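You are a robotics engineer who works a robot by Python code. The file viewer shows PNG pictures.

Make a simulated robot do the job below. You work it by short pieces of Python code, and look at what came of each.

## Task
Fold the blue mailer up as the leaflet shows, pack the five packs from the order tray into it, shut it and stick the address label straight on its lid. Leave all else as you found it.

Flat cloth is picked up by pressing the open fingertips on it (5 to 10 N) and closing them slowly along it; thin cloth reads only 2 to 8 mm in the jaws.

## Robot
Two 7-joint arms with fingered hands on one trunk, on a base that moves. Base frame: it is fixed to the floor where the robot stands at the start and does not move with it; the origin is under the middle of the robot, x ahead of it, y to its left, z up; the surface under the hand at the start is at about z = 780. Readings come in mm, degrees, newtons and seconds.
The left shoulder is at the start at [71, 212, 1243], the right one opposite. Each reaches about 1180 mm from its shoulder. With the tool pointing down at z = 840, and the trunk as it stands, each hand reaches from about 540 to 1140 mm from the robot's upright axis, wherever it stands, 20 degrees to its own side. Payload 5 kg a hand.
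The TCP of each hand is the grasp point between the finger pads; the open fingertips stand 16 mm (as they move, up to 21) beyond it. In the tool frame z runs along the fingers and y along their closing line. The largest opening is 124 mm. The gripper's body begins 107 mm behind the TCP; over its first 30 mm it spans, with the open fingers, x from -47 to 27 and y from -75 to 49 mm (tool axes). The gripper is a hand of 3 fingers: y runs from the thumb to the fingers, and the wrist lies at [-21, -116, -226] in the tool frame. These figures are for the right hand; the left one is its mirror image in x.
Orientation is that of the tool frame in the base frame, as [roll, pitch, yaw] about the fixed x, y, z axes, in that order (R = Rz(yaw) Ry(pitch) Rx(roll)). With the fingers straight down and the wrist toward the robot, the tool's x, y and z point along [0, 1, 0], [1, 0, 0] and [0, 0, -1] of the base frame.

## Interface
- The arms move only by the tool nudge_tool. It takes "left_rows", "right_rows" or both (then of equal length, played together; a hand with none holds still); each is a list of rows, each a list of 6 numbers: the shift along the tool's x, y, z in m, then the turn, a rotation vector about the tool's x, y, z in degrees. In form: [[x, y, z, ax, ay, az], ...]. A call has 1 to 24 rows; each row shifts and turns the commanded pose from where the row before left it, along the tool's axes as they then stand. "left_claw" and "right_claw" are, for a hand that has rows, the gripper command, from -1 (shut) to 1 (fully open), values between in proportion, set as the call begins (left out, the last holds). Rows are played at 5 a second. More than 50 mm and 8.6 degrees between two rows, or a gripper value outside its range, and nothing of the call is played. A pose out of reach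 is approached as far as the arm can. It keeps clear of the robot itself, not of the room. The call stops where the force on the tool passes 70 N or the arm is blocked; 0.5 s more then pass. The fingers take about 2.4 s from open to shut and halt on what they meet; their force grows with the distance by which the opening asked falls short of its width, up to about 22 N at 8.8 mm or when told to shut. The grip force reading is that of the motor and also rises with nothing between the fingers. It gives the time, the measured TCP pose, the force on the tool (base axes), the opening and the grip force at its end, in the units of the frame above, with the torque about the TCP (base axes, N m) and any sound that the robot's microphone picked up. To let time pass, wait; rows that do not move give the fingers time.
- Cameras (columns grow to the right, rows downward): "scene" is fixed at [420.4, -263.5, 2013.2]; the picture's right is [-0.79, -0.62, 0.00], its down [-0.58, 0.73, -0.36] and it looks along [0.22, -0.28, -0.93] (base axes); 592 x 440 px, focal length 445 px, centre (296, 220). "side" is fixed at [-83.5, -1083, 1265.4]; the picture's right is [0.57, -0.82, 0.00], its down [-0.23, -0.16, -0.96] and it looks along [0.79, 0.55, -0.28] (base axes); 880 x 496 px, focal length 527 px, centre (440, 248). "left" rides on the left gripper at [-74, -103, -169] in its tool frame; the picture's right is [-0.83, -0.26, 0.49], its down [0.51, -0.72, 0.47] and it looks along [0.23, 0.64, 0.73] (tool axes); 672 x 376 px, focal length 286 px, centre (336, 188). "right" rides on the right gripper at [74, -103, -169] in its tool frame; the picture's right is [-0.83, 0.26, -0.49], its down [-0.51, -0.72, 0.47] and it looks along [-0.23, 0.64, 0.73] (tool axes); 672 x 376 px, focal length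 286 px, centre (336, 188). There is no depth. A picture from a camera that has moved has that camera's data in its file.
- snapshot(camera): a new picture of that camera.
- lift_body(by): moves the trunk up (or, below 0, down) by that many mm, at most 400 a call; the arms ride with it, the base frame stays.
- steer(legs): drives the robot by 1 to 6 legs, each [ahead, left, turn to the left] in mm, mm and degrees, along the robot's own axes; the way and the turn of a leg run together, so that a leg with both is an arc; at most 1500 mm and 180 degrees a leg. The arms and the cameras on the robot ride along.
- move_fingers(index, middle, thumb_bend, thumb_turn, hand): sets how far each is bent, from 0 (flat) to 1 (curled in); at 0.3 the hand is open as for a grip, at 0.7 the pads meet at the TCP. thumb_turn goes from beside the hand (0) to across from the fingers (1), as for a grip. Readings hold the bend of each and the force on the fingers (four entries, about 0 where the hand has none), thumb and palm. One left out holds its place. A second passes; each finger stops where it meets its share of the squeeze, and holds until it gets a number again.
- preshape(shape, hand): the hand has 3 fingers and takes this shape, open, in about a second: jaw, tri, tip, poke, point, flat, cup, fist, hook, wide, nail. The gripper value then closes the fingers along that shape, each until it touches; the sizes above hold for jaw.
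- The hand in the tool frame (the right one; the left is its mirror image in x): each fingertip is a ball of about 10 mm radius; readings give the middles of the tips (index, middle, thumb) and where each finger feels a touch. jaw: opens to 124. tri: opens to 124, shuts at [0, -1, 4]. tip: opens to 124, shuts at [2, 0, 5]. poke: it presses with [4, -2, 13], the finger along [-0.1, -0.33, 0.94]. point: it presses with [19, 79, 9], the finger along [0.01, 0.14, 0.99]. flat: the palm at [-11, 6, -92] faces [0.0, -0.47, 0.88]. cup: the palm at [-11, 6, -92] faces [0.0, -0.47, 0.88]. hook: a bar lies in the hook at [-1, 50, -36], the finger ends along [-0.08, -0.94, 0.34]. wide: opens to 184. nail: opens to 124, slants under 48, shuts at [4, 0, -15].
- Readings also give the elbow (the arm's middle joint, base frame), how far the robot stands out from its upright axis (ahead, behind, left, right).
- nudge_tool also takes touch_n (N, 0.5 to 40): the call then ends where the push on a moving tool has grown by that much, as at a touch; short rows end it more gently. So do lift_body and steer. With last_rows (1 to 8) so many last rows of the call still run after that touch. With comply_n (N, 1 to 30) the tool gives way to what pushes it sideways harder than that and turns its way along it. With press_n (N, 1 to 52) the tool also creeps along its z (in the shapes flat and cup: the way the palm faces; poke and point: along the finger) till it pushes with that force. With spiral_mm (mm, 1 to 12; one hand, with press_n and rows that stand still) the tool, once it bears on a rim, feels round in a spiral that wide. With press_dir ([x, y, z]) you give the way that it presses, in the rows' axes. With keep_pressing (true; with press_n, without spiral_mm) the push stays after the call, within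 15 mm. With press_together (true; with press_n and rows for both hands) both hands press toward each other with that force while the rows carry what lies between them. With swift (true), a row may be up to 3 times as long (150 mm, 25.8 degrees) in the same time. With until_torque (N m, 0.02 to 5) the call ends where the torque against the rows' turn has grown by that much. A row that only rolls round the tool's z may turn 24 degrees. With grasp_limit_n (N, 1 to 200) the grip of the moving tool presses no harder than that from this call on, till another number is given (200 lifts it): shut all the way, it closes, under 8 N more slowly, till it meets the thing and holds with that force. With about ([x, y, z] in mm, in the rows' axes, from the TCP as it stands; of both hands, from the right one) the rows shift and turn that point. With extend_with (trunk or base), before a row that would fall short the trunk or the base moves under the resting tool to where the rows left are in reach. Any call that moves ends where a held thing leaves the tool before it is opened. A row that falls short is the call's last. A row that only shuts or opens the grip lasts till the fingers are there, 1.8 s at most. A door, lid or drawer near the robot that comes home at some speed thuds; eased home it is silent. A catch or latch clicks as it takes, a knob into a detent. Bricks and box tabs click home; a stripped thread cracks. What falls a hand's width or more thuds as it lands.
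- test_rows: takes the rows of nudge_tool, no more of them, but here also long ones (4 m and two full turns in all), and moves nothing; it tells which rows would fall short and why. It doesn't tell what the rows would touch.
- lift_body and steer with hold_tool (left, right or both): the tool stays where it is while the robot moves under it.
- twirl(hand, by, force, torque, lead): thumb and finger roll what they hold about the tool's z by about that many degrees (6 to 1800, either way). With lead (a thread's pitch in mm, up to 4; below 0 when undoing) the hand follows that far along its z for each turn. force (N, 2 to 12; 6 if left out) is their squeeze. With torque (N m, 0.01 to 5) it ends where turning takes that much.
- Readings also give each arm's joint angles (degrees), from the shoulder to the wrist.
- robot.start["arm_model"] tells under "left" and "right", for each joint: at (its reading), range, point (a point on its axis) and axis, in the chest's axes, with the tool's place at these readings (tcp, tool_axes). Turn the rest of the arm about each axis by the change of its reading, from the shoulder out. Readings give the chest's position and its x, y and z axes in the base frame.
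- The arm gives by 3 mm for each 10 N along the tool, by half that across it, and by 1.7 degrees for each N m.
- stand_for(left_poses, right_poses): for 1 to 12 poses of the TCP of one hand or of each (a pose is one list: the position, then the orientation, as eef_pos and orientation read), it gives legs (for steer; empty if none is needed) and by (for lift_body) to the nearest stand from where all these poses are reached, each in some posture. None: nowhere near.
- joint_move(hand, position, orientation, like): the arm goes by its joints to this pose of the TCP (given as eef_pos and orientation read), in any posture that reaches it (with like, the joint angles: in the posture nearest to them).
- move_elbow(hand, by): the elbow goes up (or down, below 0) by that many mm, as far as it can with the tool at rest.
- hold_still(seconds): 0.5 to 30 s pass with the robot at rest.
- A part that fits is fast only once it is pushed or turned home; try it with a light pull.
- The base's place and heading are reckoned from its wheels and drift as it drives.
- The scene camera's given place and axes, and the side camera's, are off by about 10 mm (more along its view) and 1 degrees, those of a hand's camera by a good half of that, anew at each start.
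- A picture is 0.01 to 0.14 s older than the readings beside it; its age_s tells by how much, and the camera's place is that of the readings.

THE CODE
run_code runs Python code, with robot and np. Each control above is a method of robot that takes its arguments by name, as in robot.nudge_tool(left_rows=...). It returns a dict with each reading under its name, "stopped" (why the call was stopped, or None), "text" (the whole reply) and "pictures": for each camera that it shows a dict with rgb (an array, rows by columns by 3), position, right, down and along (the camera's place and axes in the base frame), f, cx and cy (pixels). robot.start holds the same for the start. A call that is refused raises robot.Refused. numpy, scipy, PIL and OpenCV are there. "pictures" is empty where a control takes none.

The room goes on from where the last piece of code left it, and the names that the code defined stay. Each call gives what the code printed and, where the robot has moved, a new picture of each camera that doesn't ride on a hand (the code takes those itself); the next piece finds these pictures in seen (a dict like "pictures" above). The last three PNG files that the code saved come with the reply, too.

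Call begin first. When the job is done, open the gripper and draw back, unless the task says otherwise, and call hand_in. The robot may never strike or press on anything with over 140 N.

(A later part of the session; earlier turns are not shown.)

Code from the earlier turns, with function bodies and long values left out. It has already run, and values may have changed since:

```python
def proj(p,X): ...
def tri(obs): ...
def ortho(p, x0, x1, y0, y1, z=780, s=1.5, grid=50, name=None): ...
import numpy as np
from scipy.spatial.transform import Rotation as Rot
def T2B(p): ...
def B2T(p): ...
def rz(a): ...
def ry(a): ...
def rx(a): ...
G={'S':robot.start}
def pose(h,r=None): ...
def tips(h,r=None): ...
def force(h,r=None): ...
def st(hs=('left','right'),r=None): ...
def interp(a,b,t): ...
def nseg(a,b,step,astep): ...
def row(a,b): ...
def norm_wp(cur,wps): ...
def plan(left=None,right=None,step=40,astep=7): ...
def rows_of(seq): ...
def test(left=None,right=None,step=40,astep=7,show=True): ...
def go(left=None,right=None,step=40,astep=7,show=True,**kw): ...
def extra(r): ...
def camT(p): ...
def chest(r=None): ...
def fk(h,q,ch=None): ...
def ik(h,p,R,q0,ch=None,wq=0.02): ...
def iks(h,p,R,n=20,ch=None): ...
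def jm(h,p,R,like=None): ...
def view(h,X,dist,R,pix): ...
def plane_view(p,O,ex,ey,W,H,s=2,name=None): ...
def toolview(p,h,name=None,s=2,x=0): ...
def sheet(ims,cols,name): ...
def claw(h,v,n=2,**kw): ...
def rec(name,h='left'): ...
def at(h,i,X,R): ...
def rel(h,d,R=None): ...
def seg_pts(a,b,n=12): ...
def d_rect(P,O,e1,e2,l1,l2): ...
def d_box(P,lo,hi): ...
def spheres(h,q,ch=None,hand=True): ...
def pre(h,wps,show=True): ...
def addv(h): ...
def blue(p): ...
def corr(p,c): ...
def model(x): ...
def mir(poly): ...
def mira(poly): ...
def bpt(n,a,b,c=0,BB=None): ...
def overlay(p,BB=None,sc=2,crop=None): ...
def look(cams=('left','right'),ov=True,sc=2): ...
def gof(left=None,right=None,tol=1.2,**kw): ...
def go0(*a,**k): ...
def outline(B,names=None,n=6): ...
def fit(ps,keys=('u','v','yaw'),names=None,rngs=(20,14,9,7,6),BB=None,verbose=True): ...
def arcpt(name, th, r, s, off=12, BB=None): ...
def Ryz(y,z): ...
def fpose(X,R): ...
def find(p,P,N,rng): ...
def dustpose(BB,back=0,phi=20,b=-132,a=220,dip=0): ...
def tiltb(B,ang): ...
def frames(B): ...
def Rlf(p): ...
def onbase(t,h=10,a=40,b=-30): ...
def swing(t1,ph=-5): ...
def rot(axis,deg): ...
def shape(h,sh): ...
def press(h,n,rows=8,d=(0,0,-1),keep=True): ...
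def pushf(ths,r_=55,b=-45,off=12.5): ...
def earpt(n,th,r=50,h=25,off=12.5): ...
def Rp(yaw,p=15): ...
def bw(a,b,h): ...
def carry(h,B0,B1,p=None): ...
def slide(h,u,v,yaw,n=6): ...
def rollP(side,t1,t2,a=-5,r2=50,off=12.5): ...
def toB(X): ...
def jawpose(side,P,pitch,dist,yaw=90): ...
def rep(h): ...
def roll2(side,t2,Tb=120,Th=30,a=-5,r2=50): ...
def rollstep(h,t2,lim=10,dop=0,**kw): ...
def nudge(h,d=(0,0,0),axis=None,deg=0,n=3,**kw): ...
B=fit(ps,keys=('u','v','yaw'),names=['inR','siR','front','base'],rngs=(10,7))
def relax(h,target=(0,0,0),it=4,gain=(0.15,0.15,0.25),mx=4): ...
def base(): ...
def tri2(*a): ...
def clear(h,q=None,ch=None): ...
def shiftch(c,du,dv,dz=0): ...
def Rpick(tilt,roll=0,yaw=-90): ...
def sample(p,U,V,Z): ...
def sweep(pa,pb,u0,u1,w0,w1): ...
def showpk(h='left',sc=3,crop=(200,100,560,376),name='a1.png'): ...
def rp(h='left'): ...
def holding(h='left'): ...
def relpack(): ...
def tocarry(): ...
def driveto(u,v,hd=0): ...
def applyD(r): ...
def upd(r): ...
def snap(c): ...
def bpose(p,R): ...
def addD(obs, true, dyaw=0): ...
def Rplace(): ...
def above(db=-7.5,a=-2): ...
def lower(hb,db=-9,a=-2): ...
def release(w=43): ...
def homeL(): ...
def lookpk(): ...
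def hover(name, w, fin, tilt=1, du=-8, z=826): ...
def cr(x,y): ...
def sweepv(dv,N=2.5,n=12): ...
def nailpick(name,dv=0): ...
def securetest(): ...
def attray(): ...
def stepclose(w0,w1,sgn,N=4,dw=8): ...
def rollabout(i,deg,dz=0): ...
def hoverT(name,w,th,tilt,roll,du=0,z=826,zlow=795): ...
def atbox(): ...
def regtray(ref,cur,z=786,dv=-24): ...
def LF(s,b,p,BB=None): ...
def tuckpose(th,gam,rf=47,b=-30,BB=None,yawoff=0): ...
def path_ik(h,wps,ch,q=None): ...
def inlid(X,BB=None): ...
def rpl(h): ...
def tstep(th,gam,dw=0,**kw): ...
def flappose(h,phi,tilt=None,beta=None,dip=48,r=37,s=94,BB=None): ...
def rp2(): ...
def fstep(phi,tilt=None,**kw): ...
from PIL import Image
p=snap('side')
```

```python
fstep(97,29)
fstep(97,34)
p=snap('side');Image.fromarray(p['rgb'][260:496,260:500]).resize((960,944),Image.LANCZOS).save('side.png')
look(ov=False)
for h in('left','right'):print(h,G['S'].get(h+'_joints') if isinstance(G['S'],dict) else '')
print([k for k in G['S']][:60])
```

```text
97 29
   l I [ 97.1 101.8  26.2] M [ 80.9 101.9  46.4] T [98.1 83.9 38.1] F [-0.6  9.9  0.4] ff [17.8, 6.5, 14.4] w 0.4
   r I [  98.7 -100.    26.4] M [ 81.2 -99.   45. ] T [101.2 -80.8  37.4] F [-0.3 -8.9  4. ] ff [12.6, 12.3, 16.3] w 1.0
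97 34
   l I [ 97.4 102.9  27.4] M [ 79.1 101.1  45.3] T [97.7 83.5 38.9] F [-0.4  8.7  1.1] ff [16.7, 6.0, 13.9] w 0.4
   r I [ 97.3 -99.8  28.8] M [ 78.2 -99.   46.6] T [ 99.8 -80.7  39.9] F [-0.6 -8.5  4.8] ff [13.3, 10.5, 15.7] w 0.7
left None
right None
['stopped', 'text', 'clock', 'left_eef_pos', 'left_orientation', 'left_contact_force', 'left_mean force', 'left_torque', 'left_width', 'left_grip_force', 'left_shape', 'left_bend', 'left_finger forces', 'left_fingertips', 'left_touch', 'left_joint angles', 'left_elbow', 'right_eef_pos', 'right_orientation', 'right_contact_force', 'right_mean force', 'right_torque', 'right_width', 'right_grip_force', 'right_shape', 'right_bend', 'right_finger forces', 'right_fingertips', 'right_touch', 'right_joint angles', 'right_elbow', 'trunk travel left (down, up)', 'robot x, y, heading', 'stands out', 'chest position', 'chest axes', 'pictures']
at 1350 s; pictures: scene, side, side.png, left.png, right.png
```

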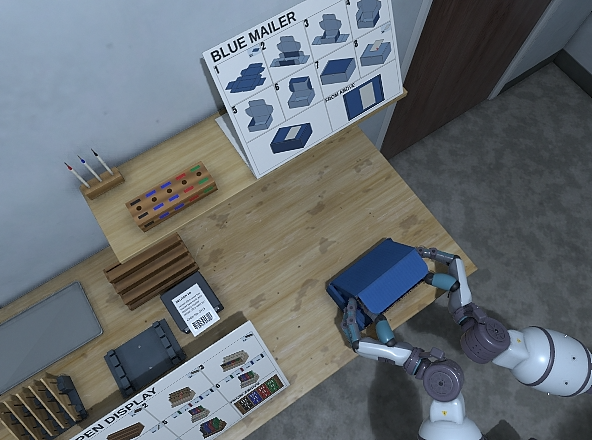

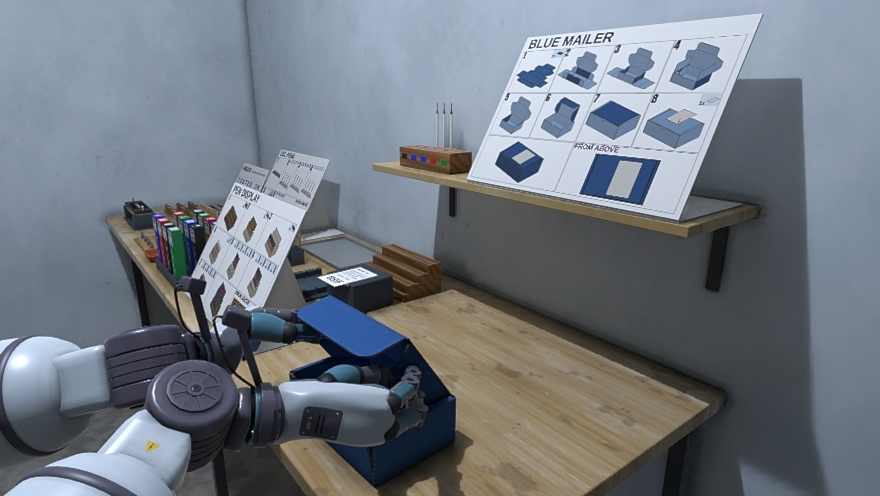

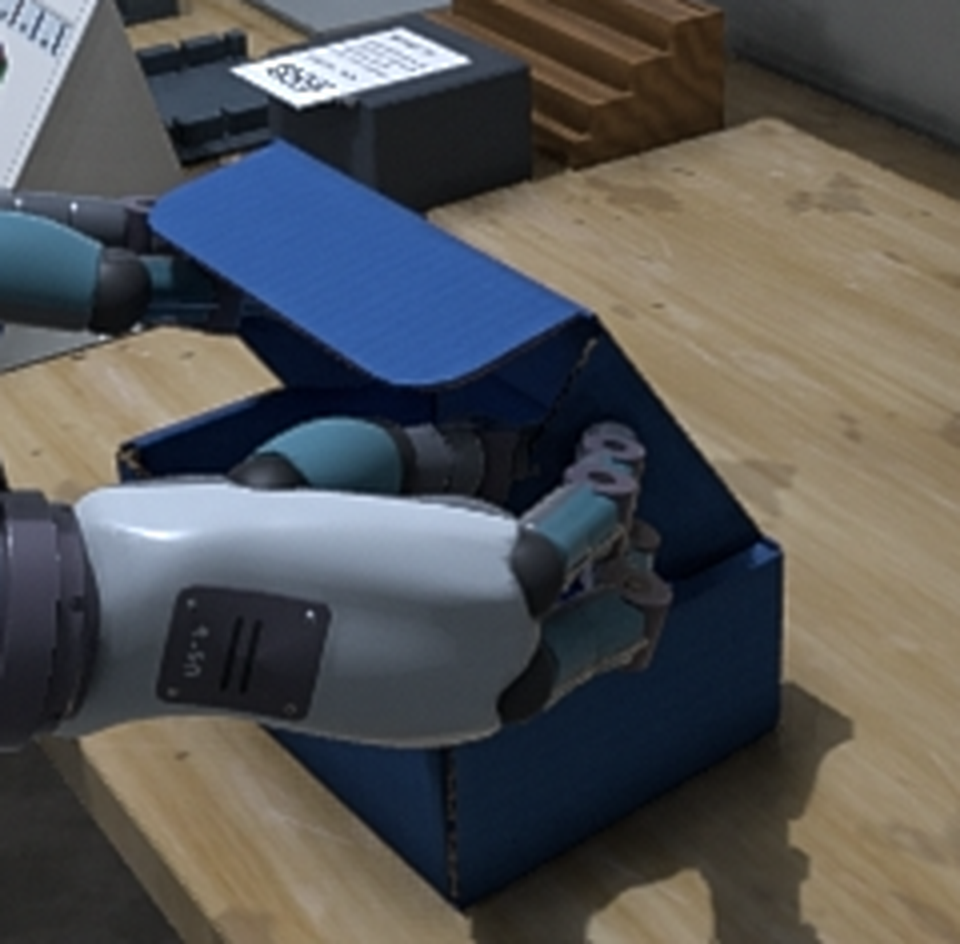

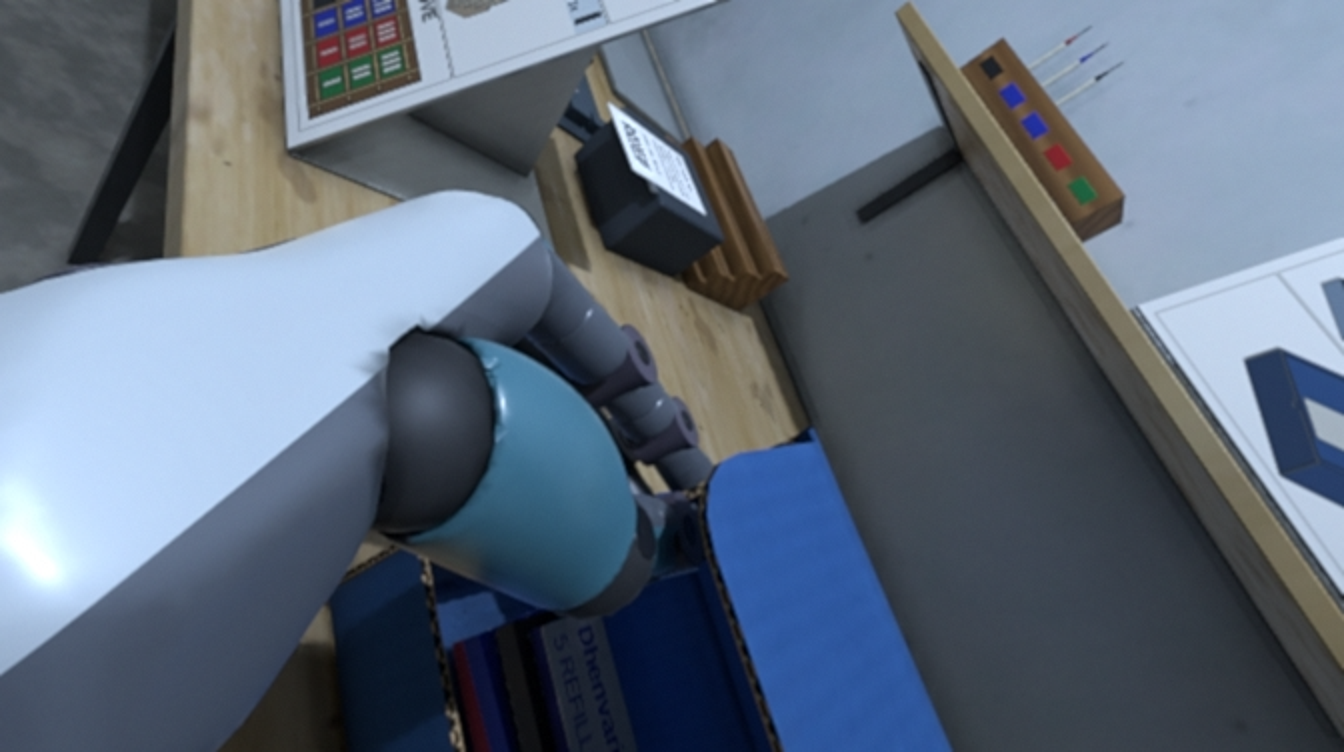

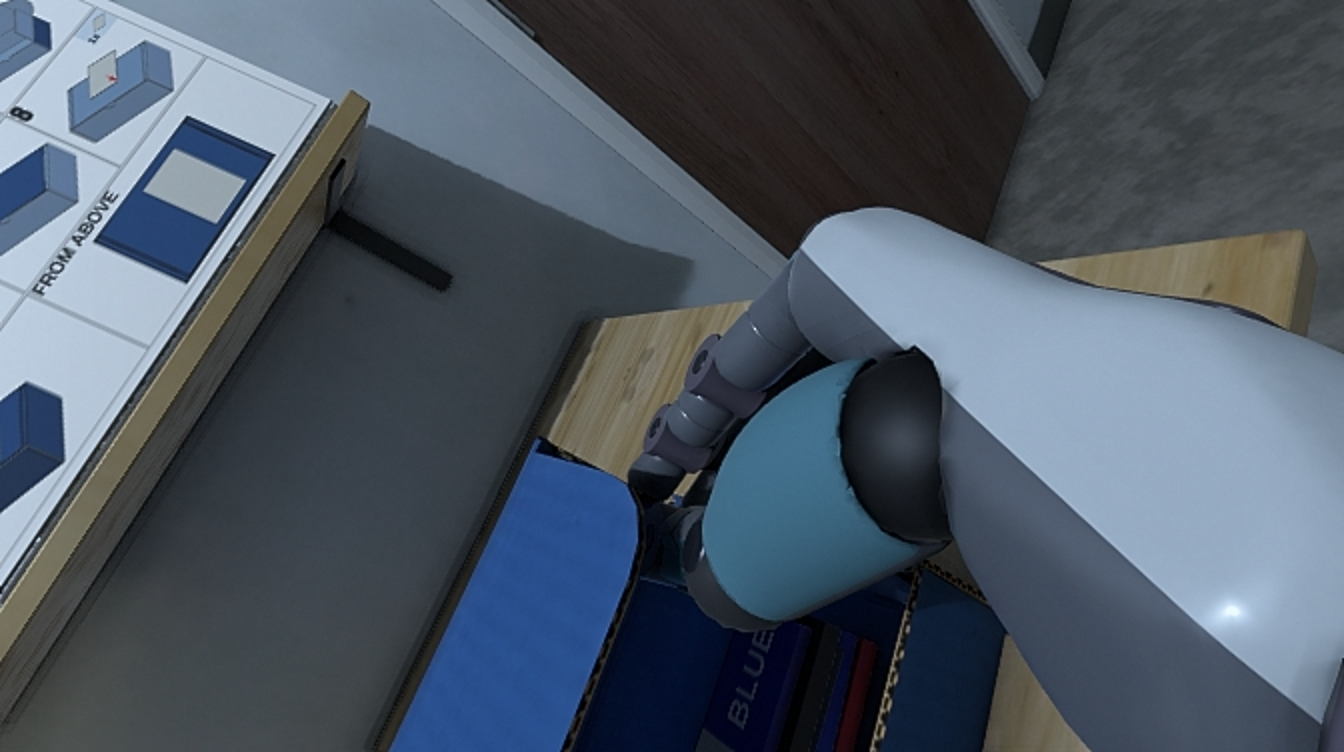

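```python
fstep(96,40)
fstep(95,46)
for h in('left','right'):print(h,G['S'][h+'_joint angles'])
p=snap('side');Image.fromarray(p['rgb'][260:496,260:500]).resize((960,944),Image.LANCZOS).save('side.png')
look(ov=False)
```

```text
96 40
   l I [ 96.8 104.5  28.1] M [ 78.7 102.9  46.2] T [97.  84.8 40.5] F [ 0.1  7.2 -0.9] ff [13.8, 7.2, 13.5] w 0.8
   r I [  98.1 -101.3   29.5] M [  79.  -100.9   47.3] T [ 99.7 -82.8  40.7] F [-1.3 -7.1  4.5] ff [13.7, 8.7, 14.7] w 0.1
95 46
   l I [ 97.5 102.2  26. ] M [ 79.3 101.1  44. ] T [97.5 82.7 38.7] F [-0.1  8.2 -0.7] ff [14.5, 7.8, 14.0] w 0.9
   r I [  95.1 -102.5   28.8] M [  79.1 -100.3   46.3] T [ 98.3 -83.   40.4] F [-0.7 -8.   3.3] ff [12.7, 9.4, 14.3] w 0.1
left [14.8, 10.1, -27.7, 98.3, -70.6, -45.3, 172.6]
right [15.3, 9.8, -28.4, 97.8, -70.2, -45.1, 172.6]
at 1353 s; pictures: scene, side, side.png, left.png, right.png
```

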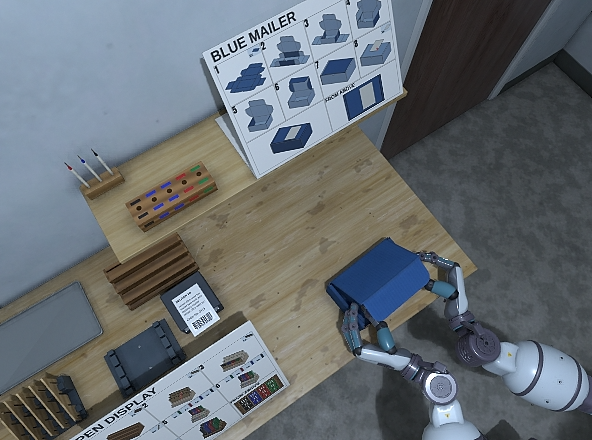

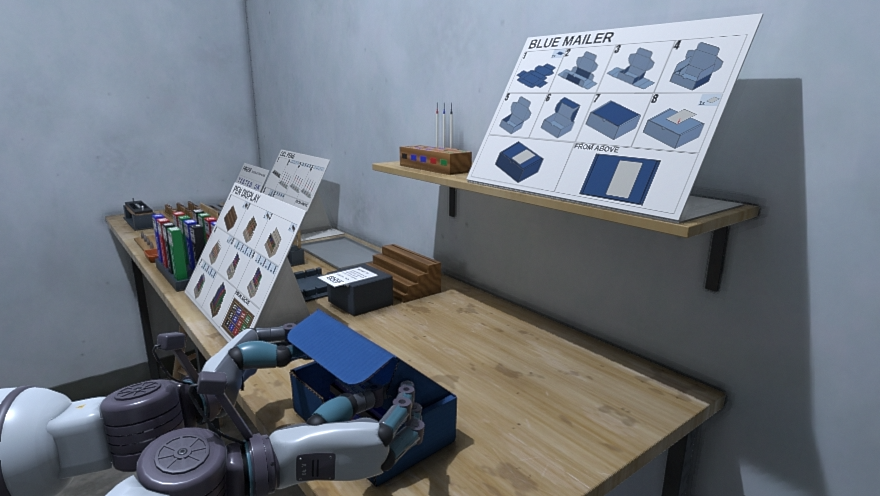

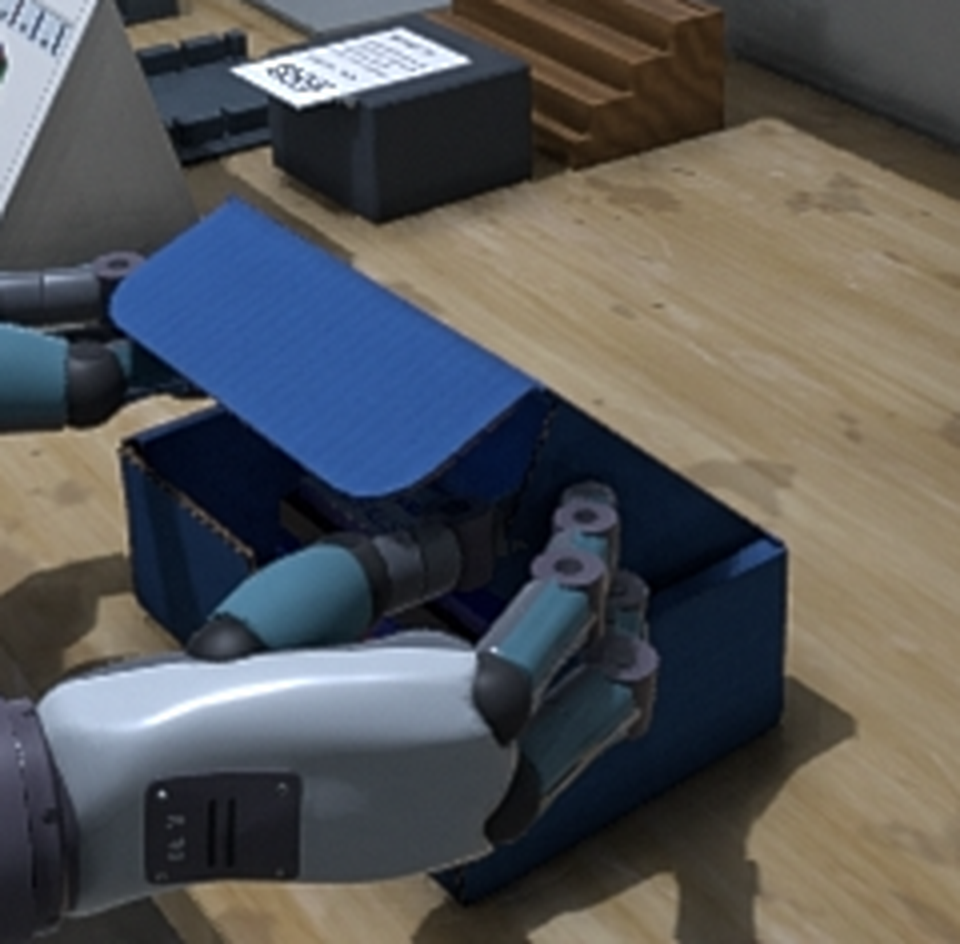

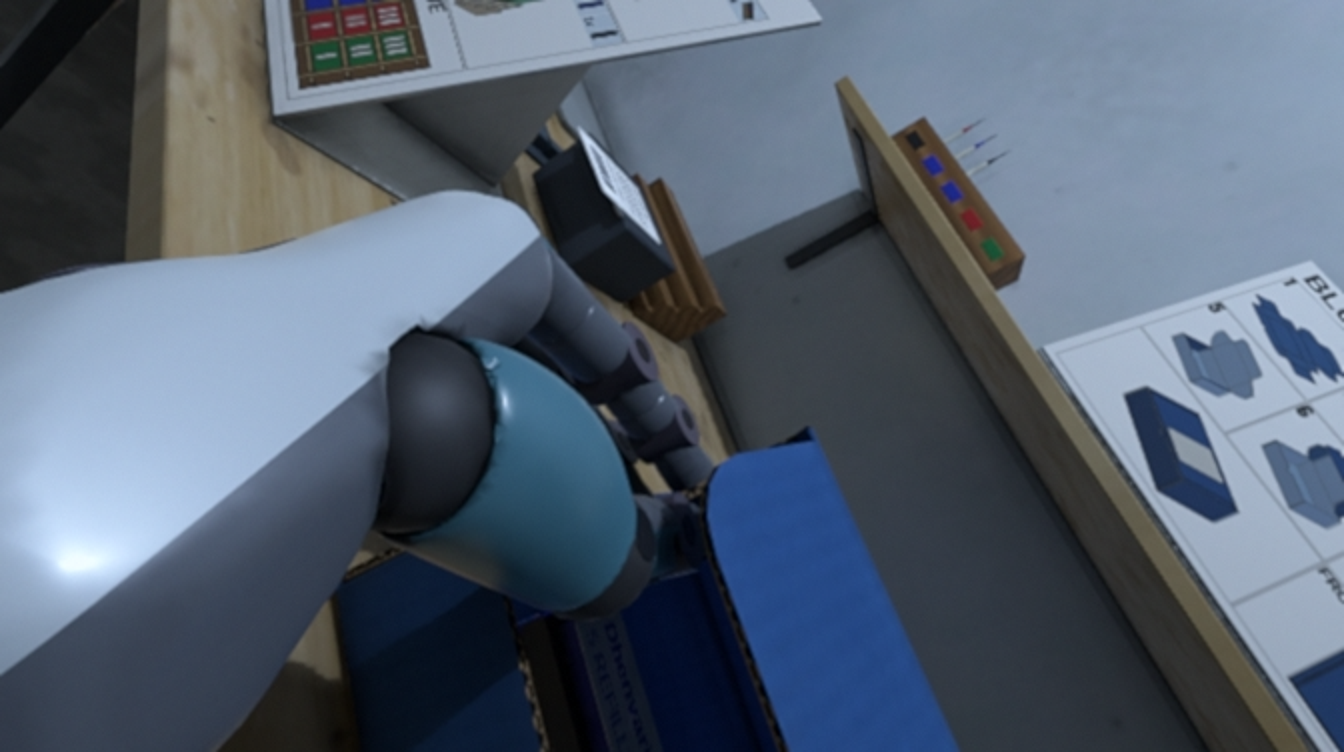

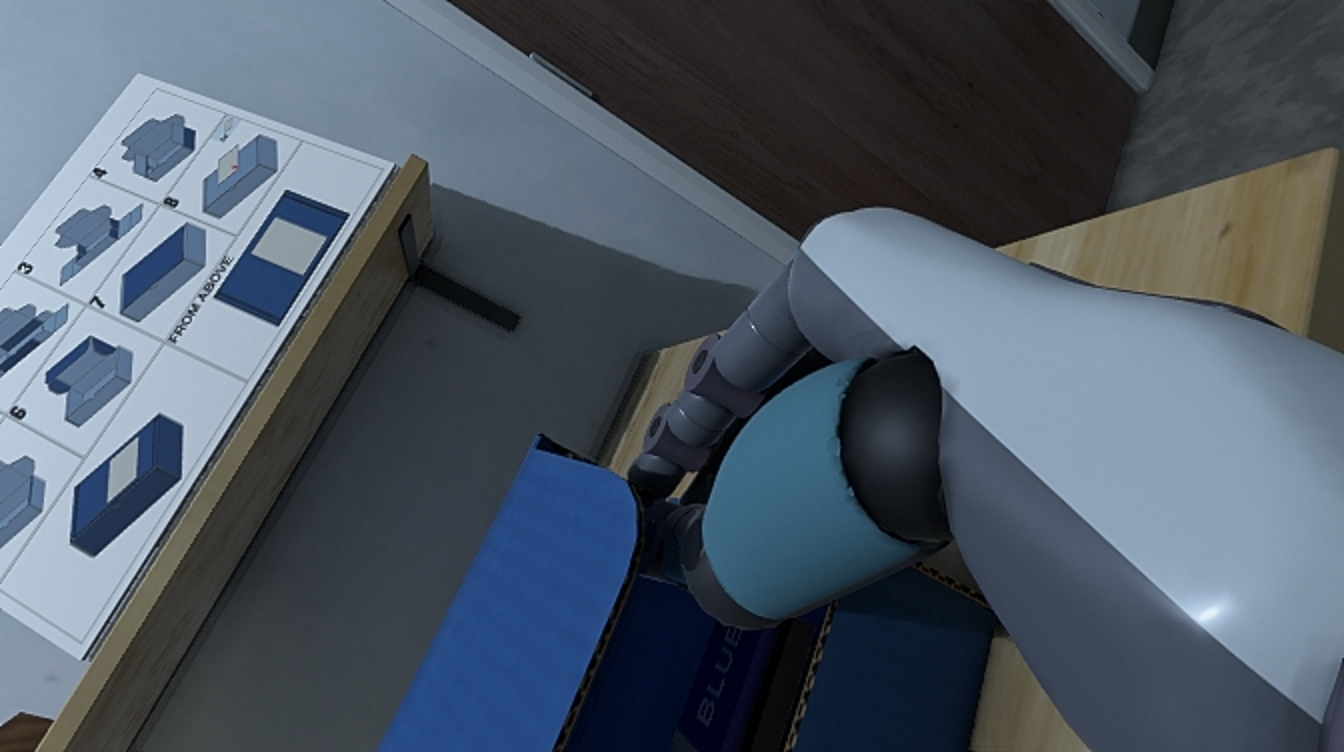

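```python
go(left=[flappose('left',90,46,beta=23)],right=[flappose('right',90,46,beta=23)],step=3,astep=2.5,show=False);rp2()
claw('right',-1+18/62,3)
rp2()
Rb=frames(B)['base'][0]
p,R=pose('right')
wps=[(p+Rb@[-40,0,0],R),(p+Rb@[-75,-45,5],R)]
print(test(right=wps))
```

```text
l I [ 99.1 106.7  26.4] M [ 80.9 107.1  44.5] T [98.7 88.  40.4] F [-0.2  6.6 -0.7] ff [13.4, 6.1, 12.8] w 0.9
   r I [  96.1 -102.4   26.4] M [  79.1 -102.7   43.9] T [ 97.9 -84.5  39.2] F [-0.2 -7.1  1.2] ff [10.8, 8.7, 13.1] w 0.1
   l I [ 97.6 102.2  26.2] M [ 80.7 104.6  44.1] T [98.2 85.9 38.8] F [1.3 1.3 2.3] ff [8.6, 5.9, 12.6] w 0.2
   r I [  93.7 -110.    23.4] M [  77.6 -110.    41.7] T [100.6 -75.2  42.6] F [-1.2 -1.4 -0.3] ff [1.7, 0.0, 0.1] w 19.3
every row is in reach
right fingertips at the last pose, as now bent (base frame): [[273.0, -777.0, 904.0], [272.0, -776.0, 881.0], [265.0, -738.0, 896.0]]
{'stopped': None, 'text': 'every row is in reach\nright fingertips at the last pose, as now bent (base frame): [[273.0, -777.0, 904.0], [272.0, -776.0, 881.0], [265.0, -738.0, 896.0]]', 'every row is in reach': '', 'right fingertips at the last pose, as now bent (base frame)': [[273.0, -777.0, 904.0], [272.0, -776.0, 881.0], [265.0, -738.0, 896.0]], 'pictures': {}}
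at 1358 s; pictures: scene, side
```

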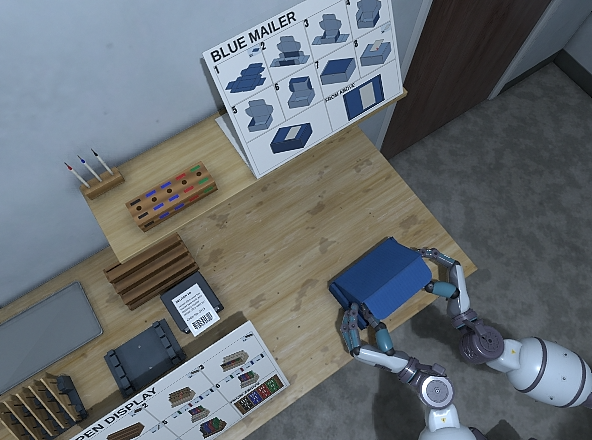

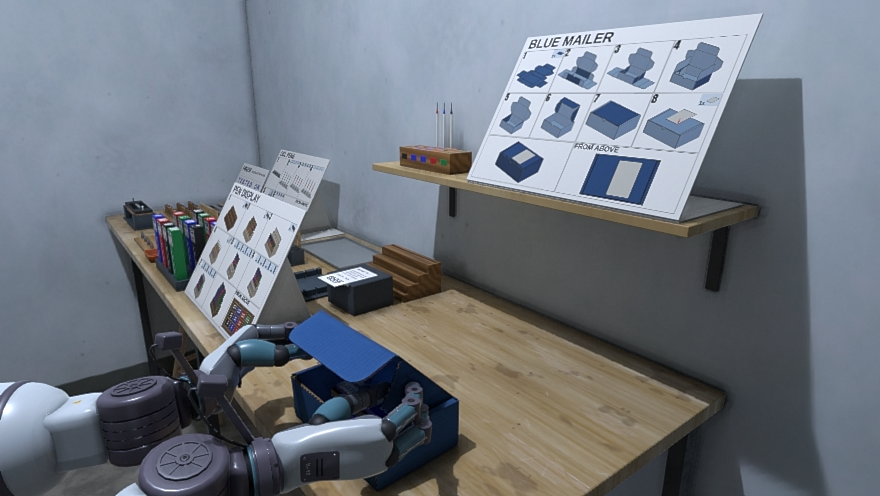

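```python
claw('right',-1+28/62,2)
p,R=pose('right')
go(right=[(p+Rb@[-42,0,0],R)],step=5,show=False);rp2()
go(right=[(p+Rb@[-75,-55,5],R),(p+Rb@[-95,-110,25],R)],step=10,show=False);rp2()
look()
```

```text
l I [ 98.7 101.   26.5] M [ 81.7 102.3  46.2] T [98.3 85.5 39.1] F [-0.4  0.7  1.2] ff [7.6, 4.0, 11.3] w 0.1
   r I [ 121.2 -113.9   52.4] M [ 105.1 -112.8   70.9] T [131.7 -70.1  73.5] F [0.4 0.8 0. ] ff [0.0, 0.0, 0.1] w 29.2
   l I [ 97.9 100.1  26.4] M [ 82.  102.3  46.1] T [98.3 86.  38.2] F [-0.2 -0.1  1.4] ff [7.7, 3.5, 10.8] w 0.1
   r I [ 176.  -224.9   71.9] M [ 160.  -223.9   90.4] T [ 186.5 -181.1   93. ] F [-0.4 -0.1 -0.5] ff [0.0, 0.0, 0.1] w 29.2
at 1365 s; pictures: scene, side, left.png, right.png
```

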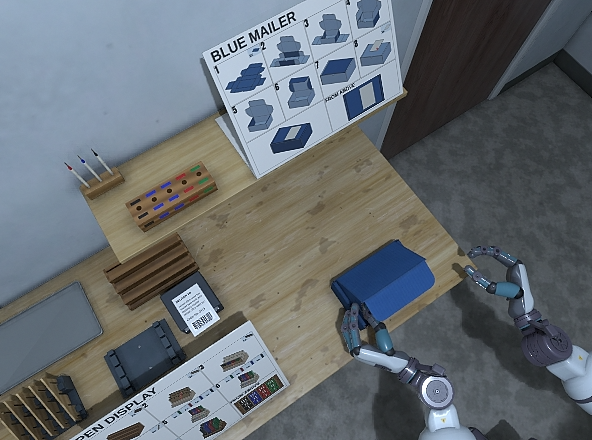

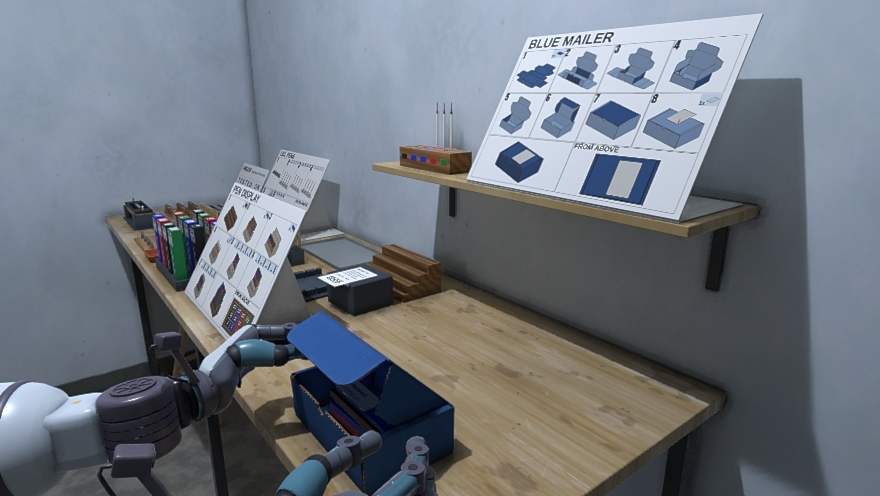

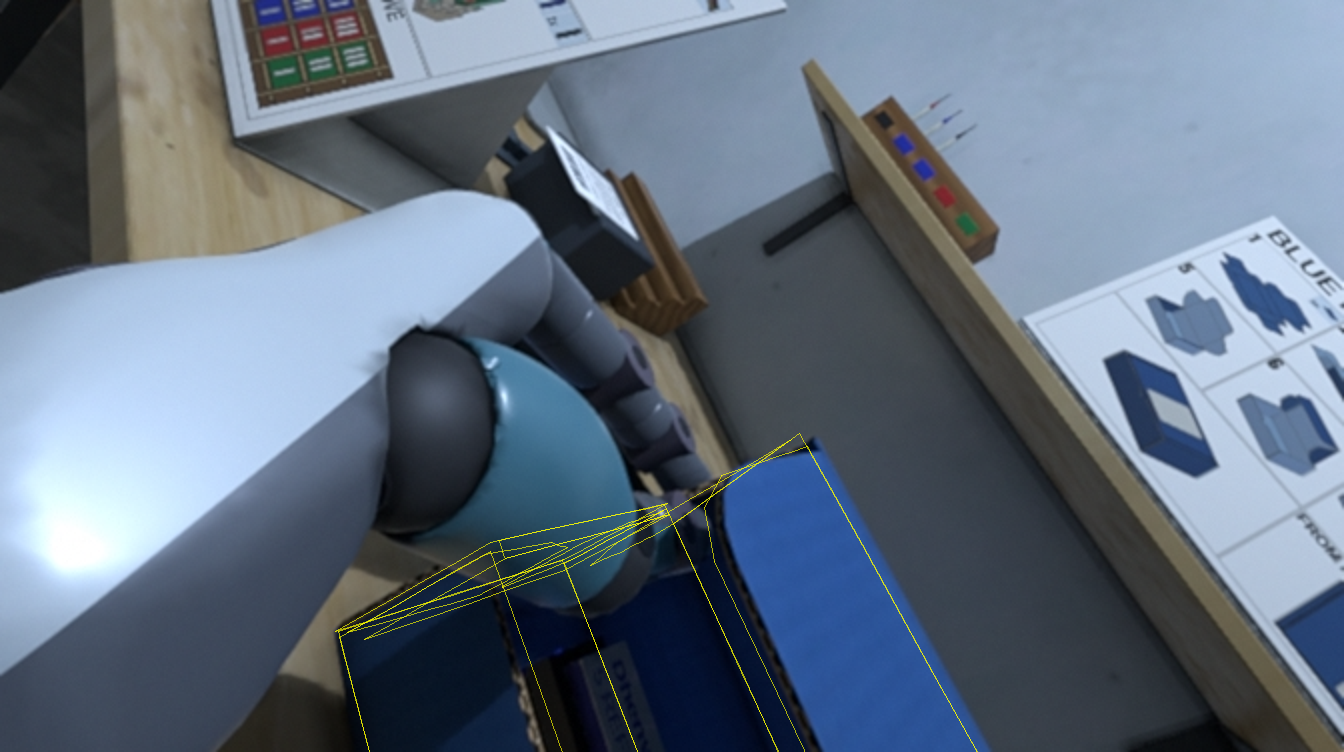

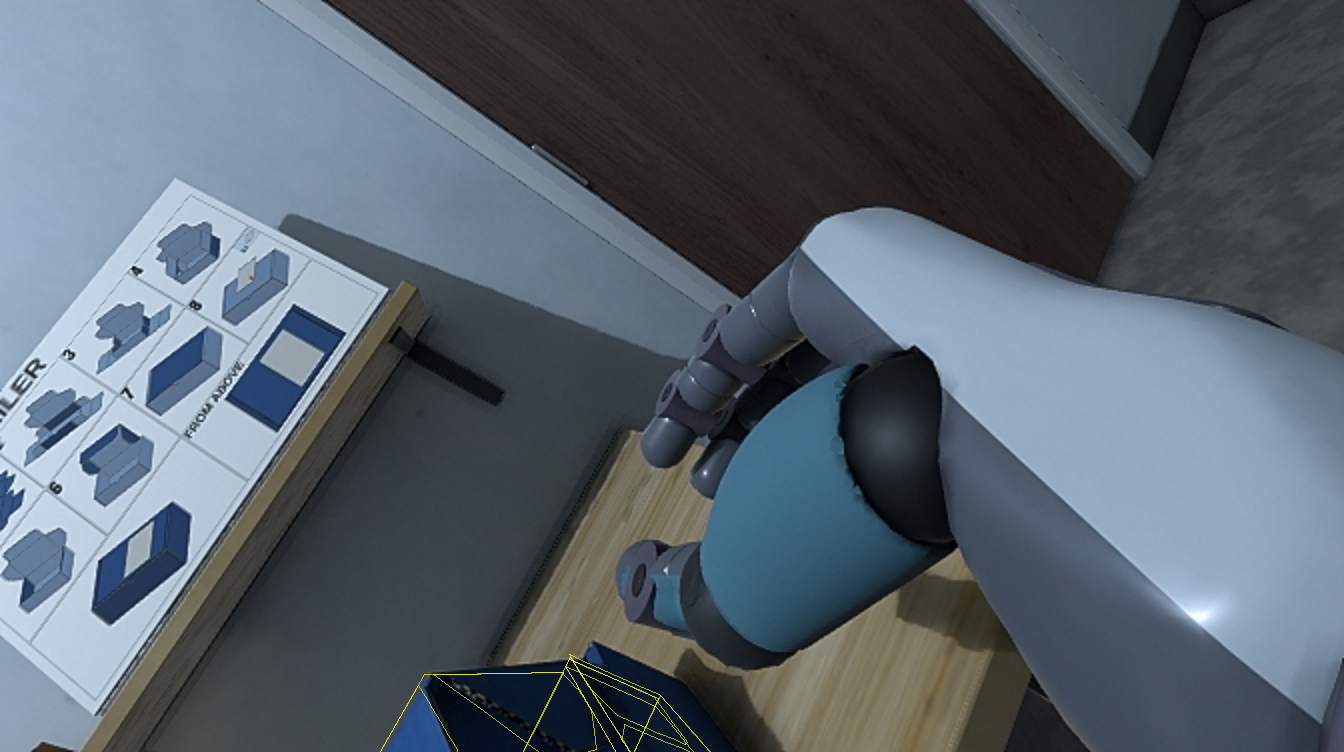

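```python
def ridge(th,tau,sf=108,r=42,b=-20,yaw=0,BB=None,gap=0):
    BB=dict(BB or B);BB['lid']=th;BB['tuck']=tau
    F=bpt('lid',139.3+sf,b,-11.5-gap,BB);T=bpt('tuck',274+r,b,-11.5-gap,BB)
    y=(F-T)/np.linalg.norm(F-T);x=frames(BB)['base'][0][:,1];z=np.cross(x,y);R=np.array([x,y,z]).T
    if yaw: R=Rot.from_rotvec(y*np.radians(yaw)).as_matrix()@R
    return ((F+T)/2-R@[-2,0,4.5],R),np.linalg.norm(F-T)-20.5
def armgap(ql=None,qr=None):
    P1,r1=spheres('left',ql if ql is not None else G['S']['left_joint angles'],None);P2,r2=spheres('right',qr if qr is not None else G['S']['right_joint angles'],None)
    D=np.linalg.norm(P1[:,None]-P2[None],axis=2)-r1[:,None]-r2[None];i=np.unravel_index(D.argmin(),D.shape);return round(D.min()),i
for th,tau in((46,65),(52,80),(58,95),(61,107),(68,100)):
  for yaw in (0,25):
    (p,R),w=ridge(th,tau,yaw=yaw,b=-30)
    q,e=ik('right',p,R,np.array([30,10,-20,90,0,0,80.]))
    print(th,tau,yaw,toB(p).round(),(Rb.T@R[:,2]).round(2),round(w,1),q.round(),round(e,1),armgap(qr=q))
print(G['S']['right_joint angles'],[j['range'] for j in robot.start['arm_model']['right']['joints']] if 'joints' in robot.start['arm_model']['right'] else robot.start['arm_model']['right'])
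```

```text
46 65 0 [-34. -28. 162.] [-0.1  0.  -1. ] 50.3 [ 53.  20. -44. 102.  20. -93.  45.] 0.0 (128, (np.int64(16), np.int64(16)))
46 65 25 [-34. -30. 163.] [-0.1  0.4 -0.9] 50.3 [ 49.  28. -40. 104.  38. -73.  54.] 0.0 (167, (np.int64(16), np.int64(16)))
52 80 0 [-42. -28. 145.] [ 0.2  0.  -1. ] 47.6 [ 43.  20. -43. 109.   3. -83.  45.] 0.0 (64, (np.int64(16), np.int64(16)))
52 80 25 [-42. -30. 146.] [ 0.1  0.4 -0.9] 47.6 [ 41.  31. -41. 109.  23. -59.  56.] 0.0 (112, (np.int64(16), np.int64(16)))
58 95 0 [-46. -28. 129.] [ 0.4  0.  -0.9] 43.9 [ 31.  17. -38. 112. -16. -67.  45.] 0.0 (1, (np.int64(16), np.int64(16)))
58 95 25 [-46. -30. 129.] [ 0.4  0.4 -0.8] 43.9 [ 32.  31. -39. 111.   5. -44.  58.] 0.0 (69, (np.int64(16), np.int64(16)))
61 107 0 [-46. -28. 120.] [ 0.6 -0.  -0.8] 40.1 [ 23.  13. -33. 111. -30. -53.  46.] 0.0 (-25, (np.int64(16), np.int64(16)))
61 107 25 [-46. -30. 120.] [ 0.5  0.4 -0.7] 40.1 [ 25.  27. -35. 109.  -8. -32.  59.] 0.0 (56, (np.int64(16), np.int64(16)))
68 100 0 [-53. -28. 107.] [ 0.6 -0.  -0.8] 42.4 [ 19.  11. -32. 110. -35. -48.  47.] 0.0 (-15, (np.int64(16), np.int64(16)))
68 100 25 [-53. -30. 107.] [ 0.6  0.4 -0.7] 42.4 [ 22.  26. -34. 108. -13. -28.  59.] 0.0 (58, (np.int64(16), np.int64(16)))
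[-1.4, 12.1, -12.2, 114.0, -63.5, -30.2, 160.3] {'at': [28.45, 146.68, -41.96, 128.56, 35.63, 5.43, 92.97], 'range': [[-66.0, 170.0], [-23.0, 147.0], [-147.0, 147.0], [2.0, 144.0], [-164.0, 164.0], [-115.0, 115.0], [-172.0, 172.0]], 'point': [[20.0, -128.0, 0.0], [20.0, -211.7, 0.0], [-37.1, -290.6, 105.4], [-140.7, -494.6, 352.6], [-6.7, -535.9, 312.7], [262.4, -564.2, 182.5], [311.8, -564.2, 158.3]], 'axis': [[0.0, -1.0, 0.0], [-0.8792, 0.0, -0.4764], [-0.3981, -0.5494, 0.7347], [0.3932, 0.6213, 0.6777], [0.8962, -0.0944, -0.4335], [0.4393, 0.0519, 0.8969], [0.8981, 0.0, -0.4399]], 'slides': [False, False, False, False, False, False, False], 'tcp': [467.7, -542.9, 33.8], 'tool_axes': [[0.0, 1.0, 0.0], [0.8918, 0.0, 0.4525], [0.4525, 0.0, -0.8918]]}
at 1365 s; pictures: none, as the robot has not moved
```

```python
p,R=pose('right')
(p1,R1),w=ridge(46,65,b=-30,yaw=15)
wps=[(p+Rb@[-10,-10,90],R),(p1+Rb@[-40,-120,100],R1),(p1+Rb@[0,-10,70],R1)]
pre('right',wps)
go(right=wps,step=25,astep=6,claw={'right':0.2} if False else None,show=False) if False else go(right=wps,step=25,astep=6,show=False,right_claw=0.2)
st('right');look()
G['wood']=True
B['duL']=B['duR']=90
BB=fit([G['right']],keys=('u','v','yaw','lid','tuck'))
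overlay(G['right'],BB,2).save('fit.png')
```

```text
pre right {'pen': 388, 'shelf': 287, 'leaf': 295, 'table': 149, 'gel': 1161, 'up': 815, 'div': 862, 'wall': 497} ikerr 0.0 q [ 66.  35. -56. 106.  43. -79.  63.]
R p [ 550.  -504.3 1016.7] y [0.99, 0.07, -0.1] z [-0.11, 0.25, -0.96] F [ 0.2  0.3 -0.6] w 71.0 g 0.1 ff [0.1, 0.0, 0.0, 0.0, 0.0, 0.1] elb [ 235. -953. 1127.] q [66, 35, -56, 107, 43, -79, 63]
fit {'u': 571.6, 'v': -463.9, 'yaw': -1.7, 'lid': 49.9, 'tuck': 77.8} [57] 0.21
at 1371 s; pictures: scene, side, left.png, right.png, fit.png
```

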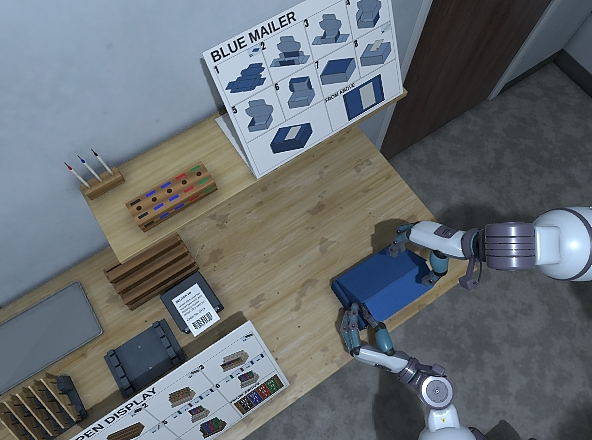

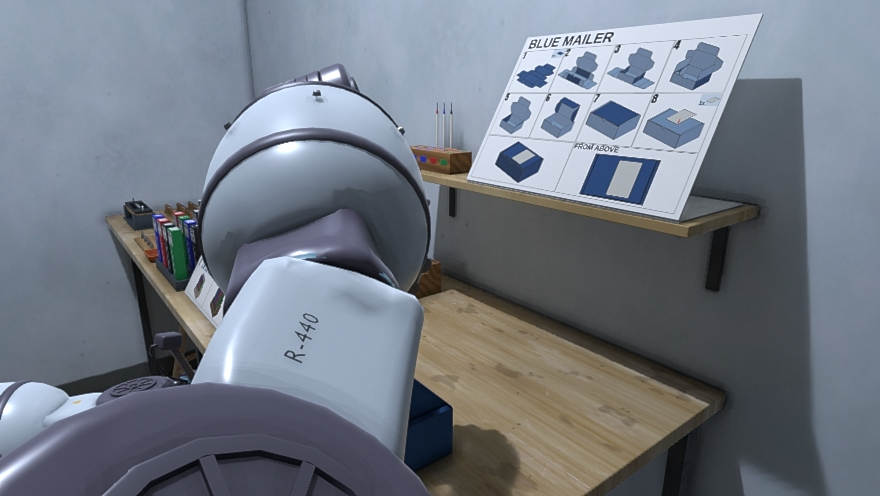

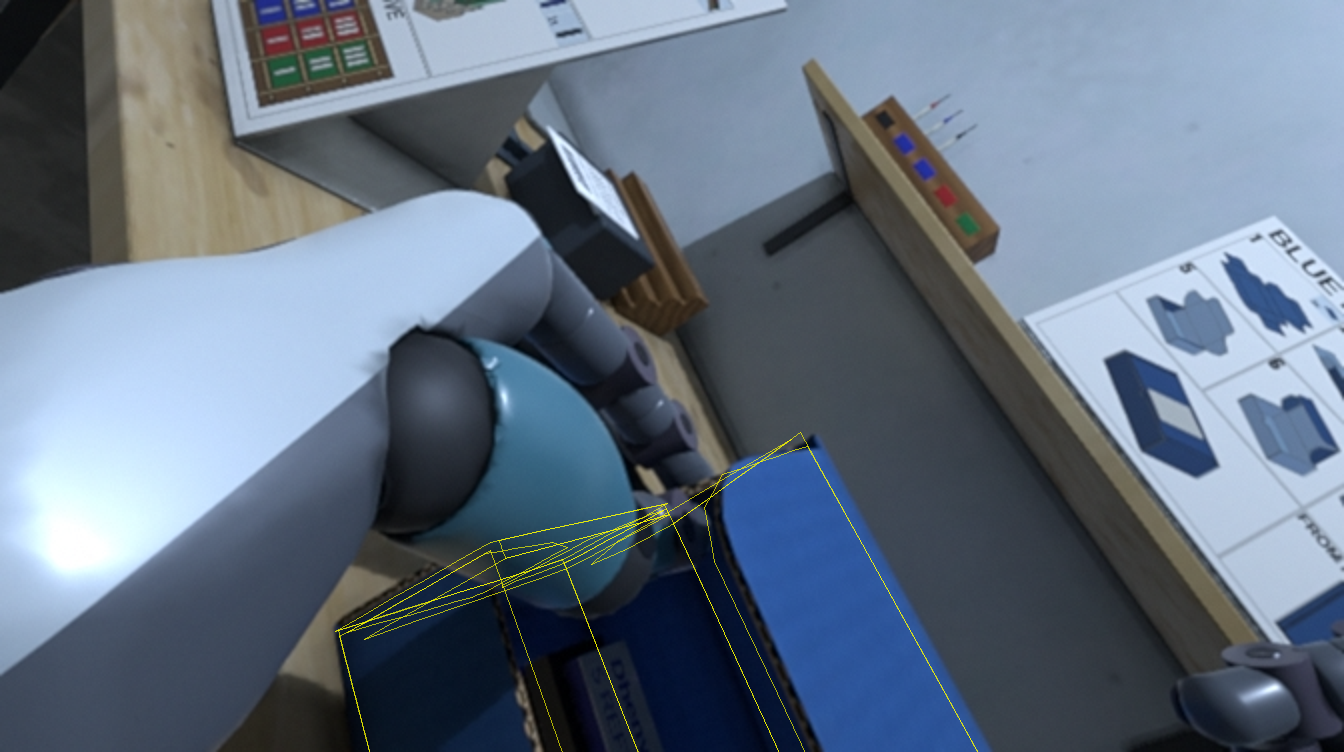

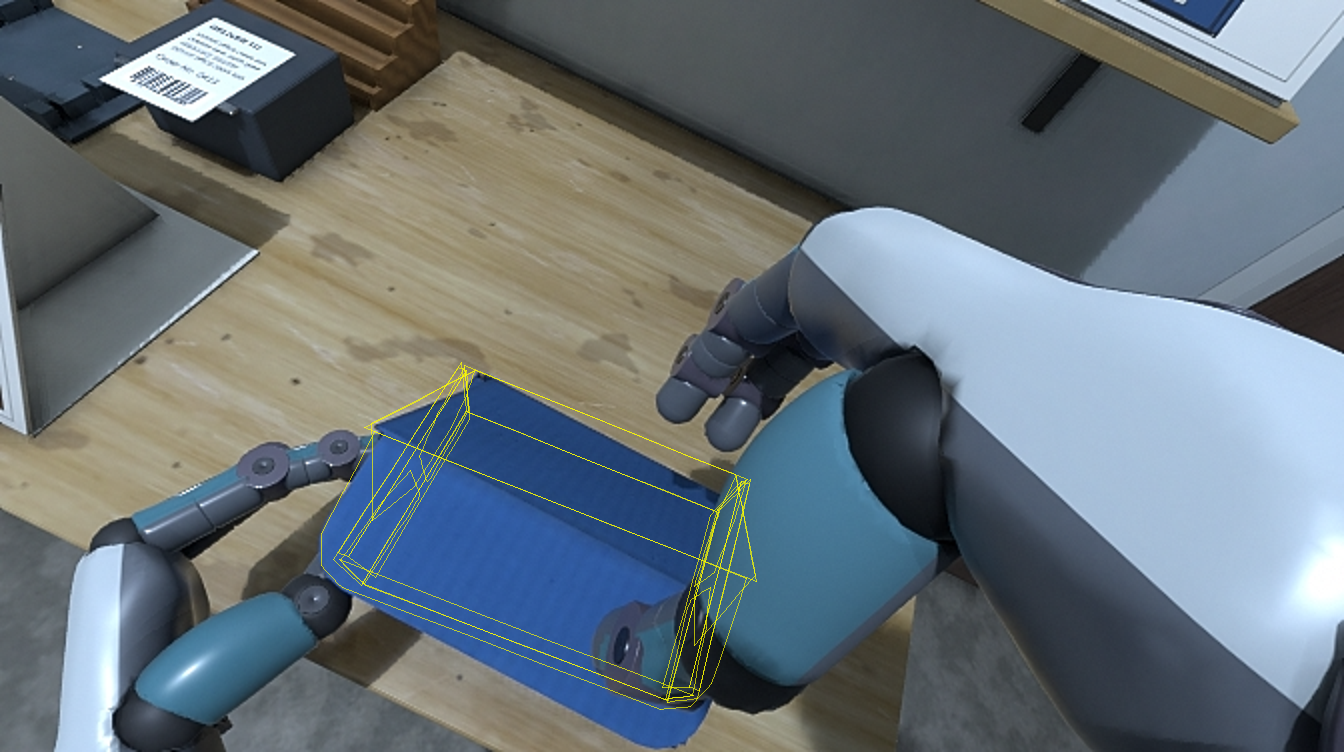

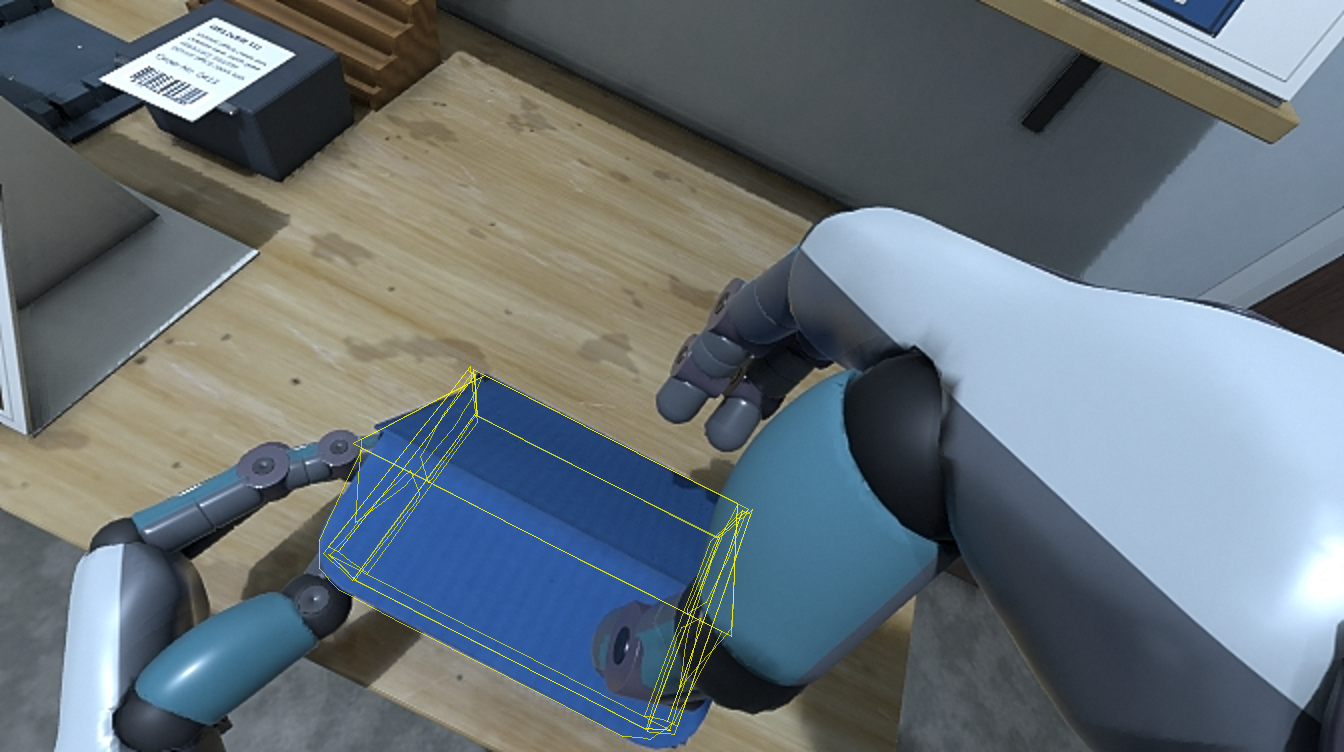

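```python
B0=dict(BB);B0.update(lid=44,tuck=64,u=574)
BB=fit([G['right']],keys=('u','v','yaw','lid'),BB=B0,rngs=(12,9,7,6))
overlay(G['right'],BB,2).save('fit.png');overlay(G['left'],BB,2).save('fit2.png')
G['lab3']=G['right']
print(inlid(tips('left')[2],BB),inlid(tips('left')[0],BB))
```

```text
fit {'u': 571.8, 'v': -470.1, 'yaw': -1.8, 'lid': 44.9} [51] 0.13
[97.3 89.6 40.2] [ 97.9 105.3  28.4]
at 1371 s; pictures: fit.png, fit2.png
```

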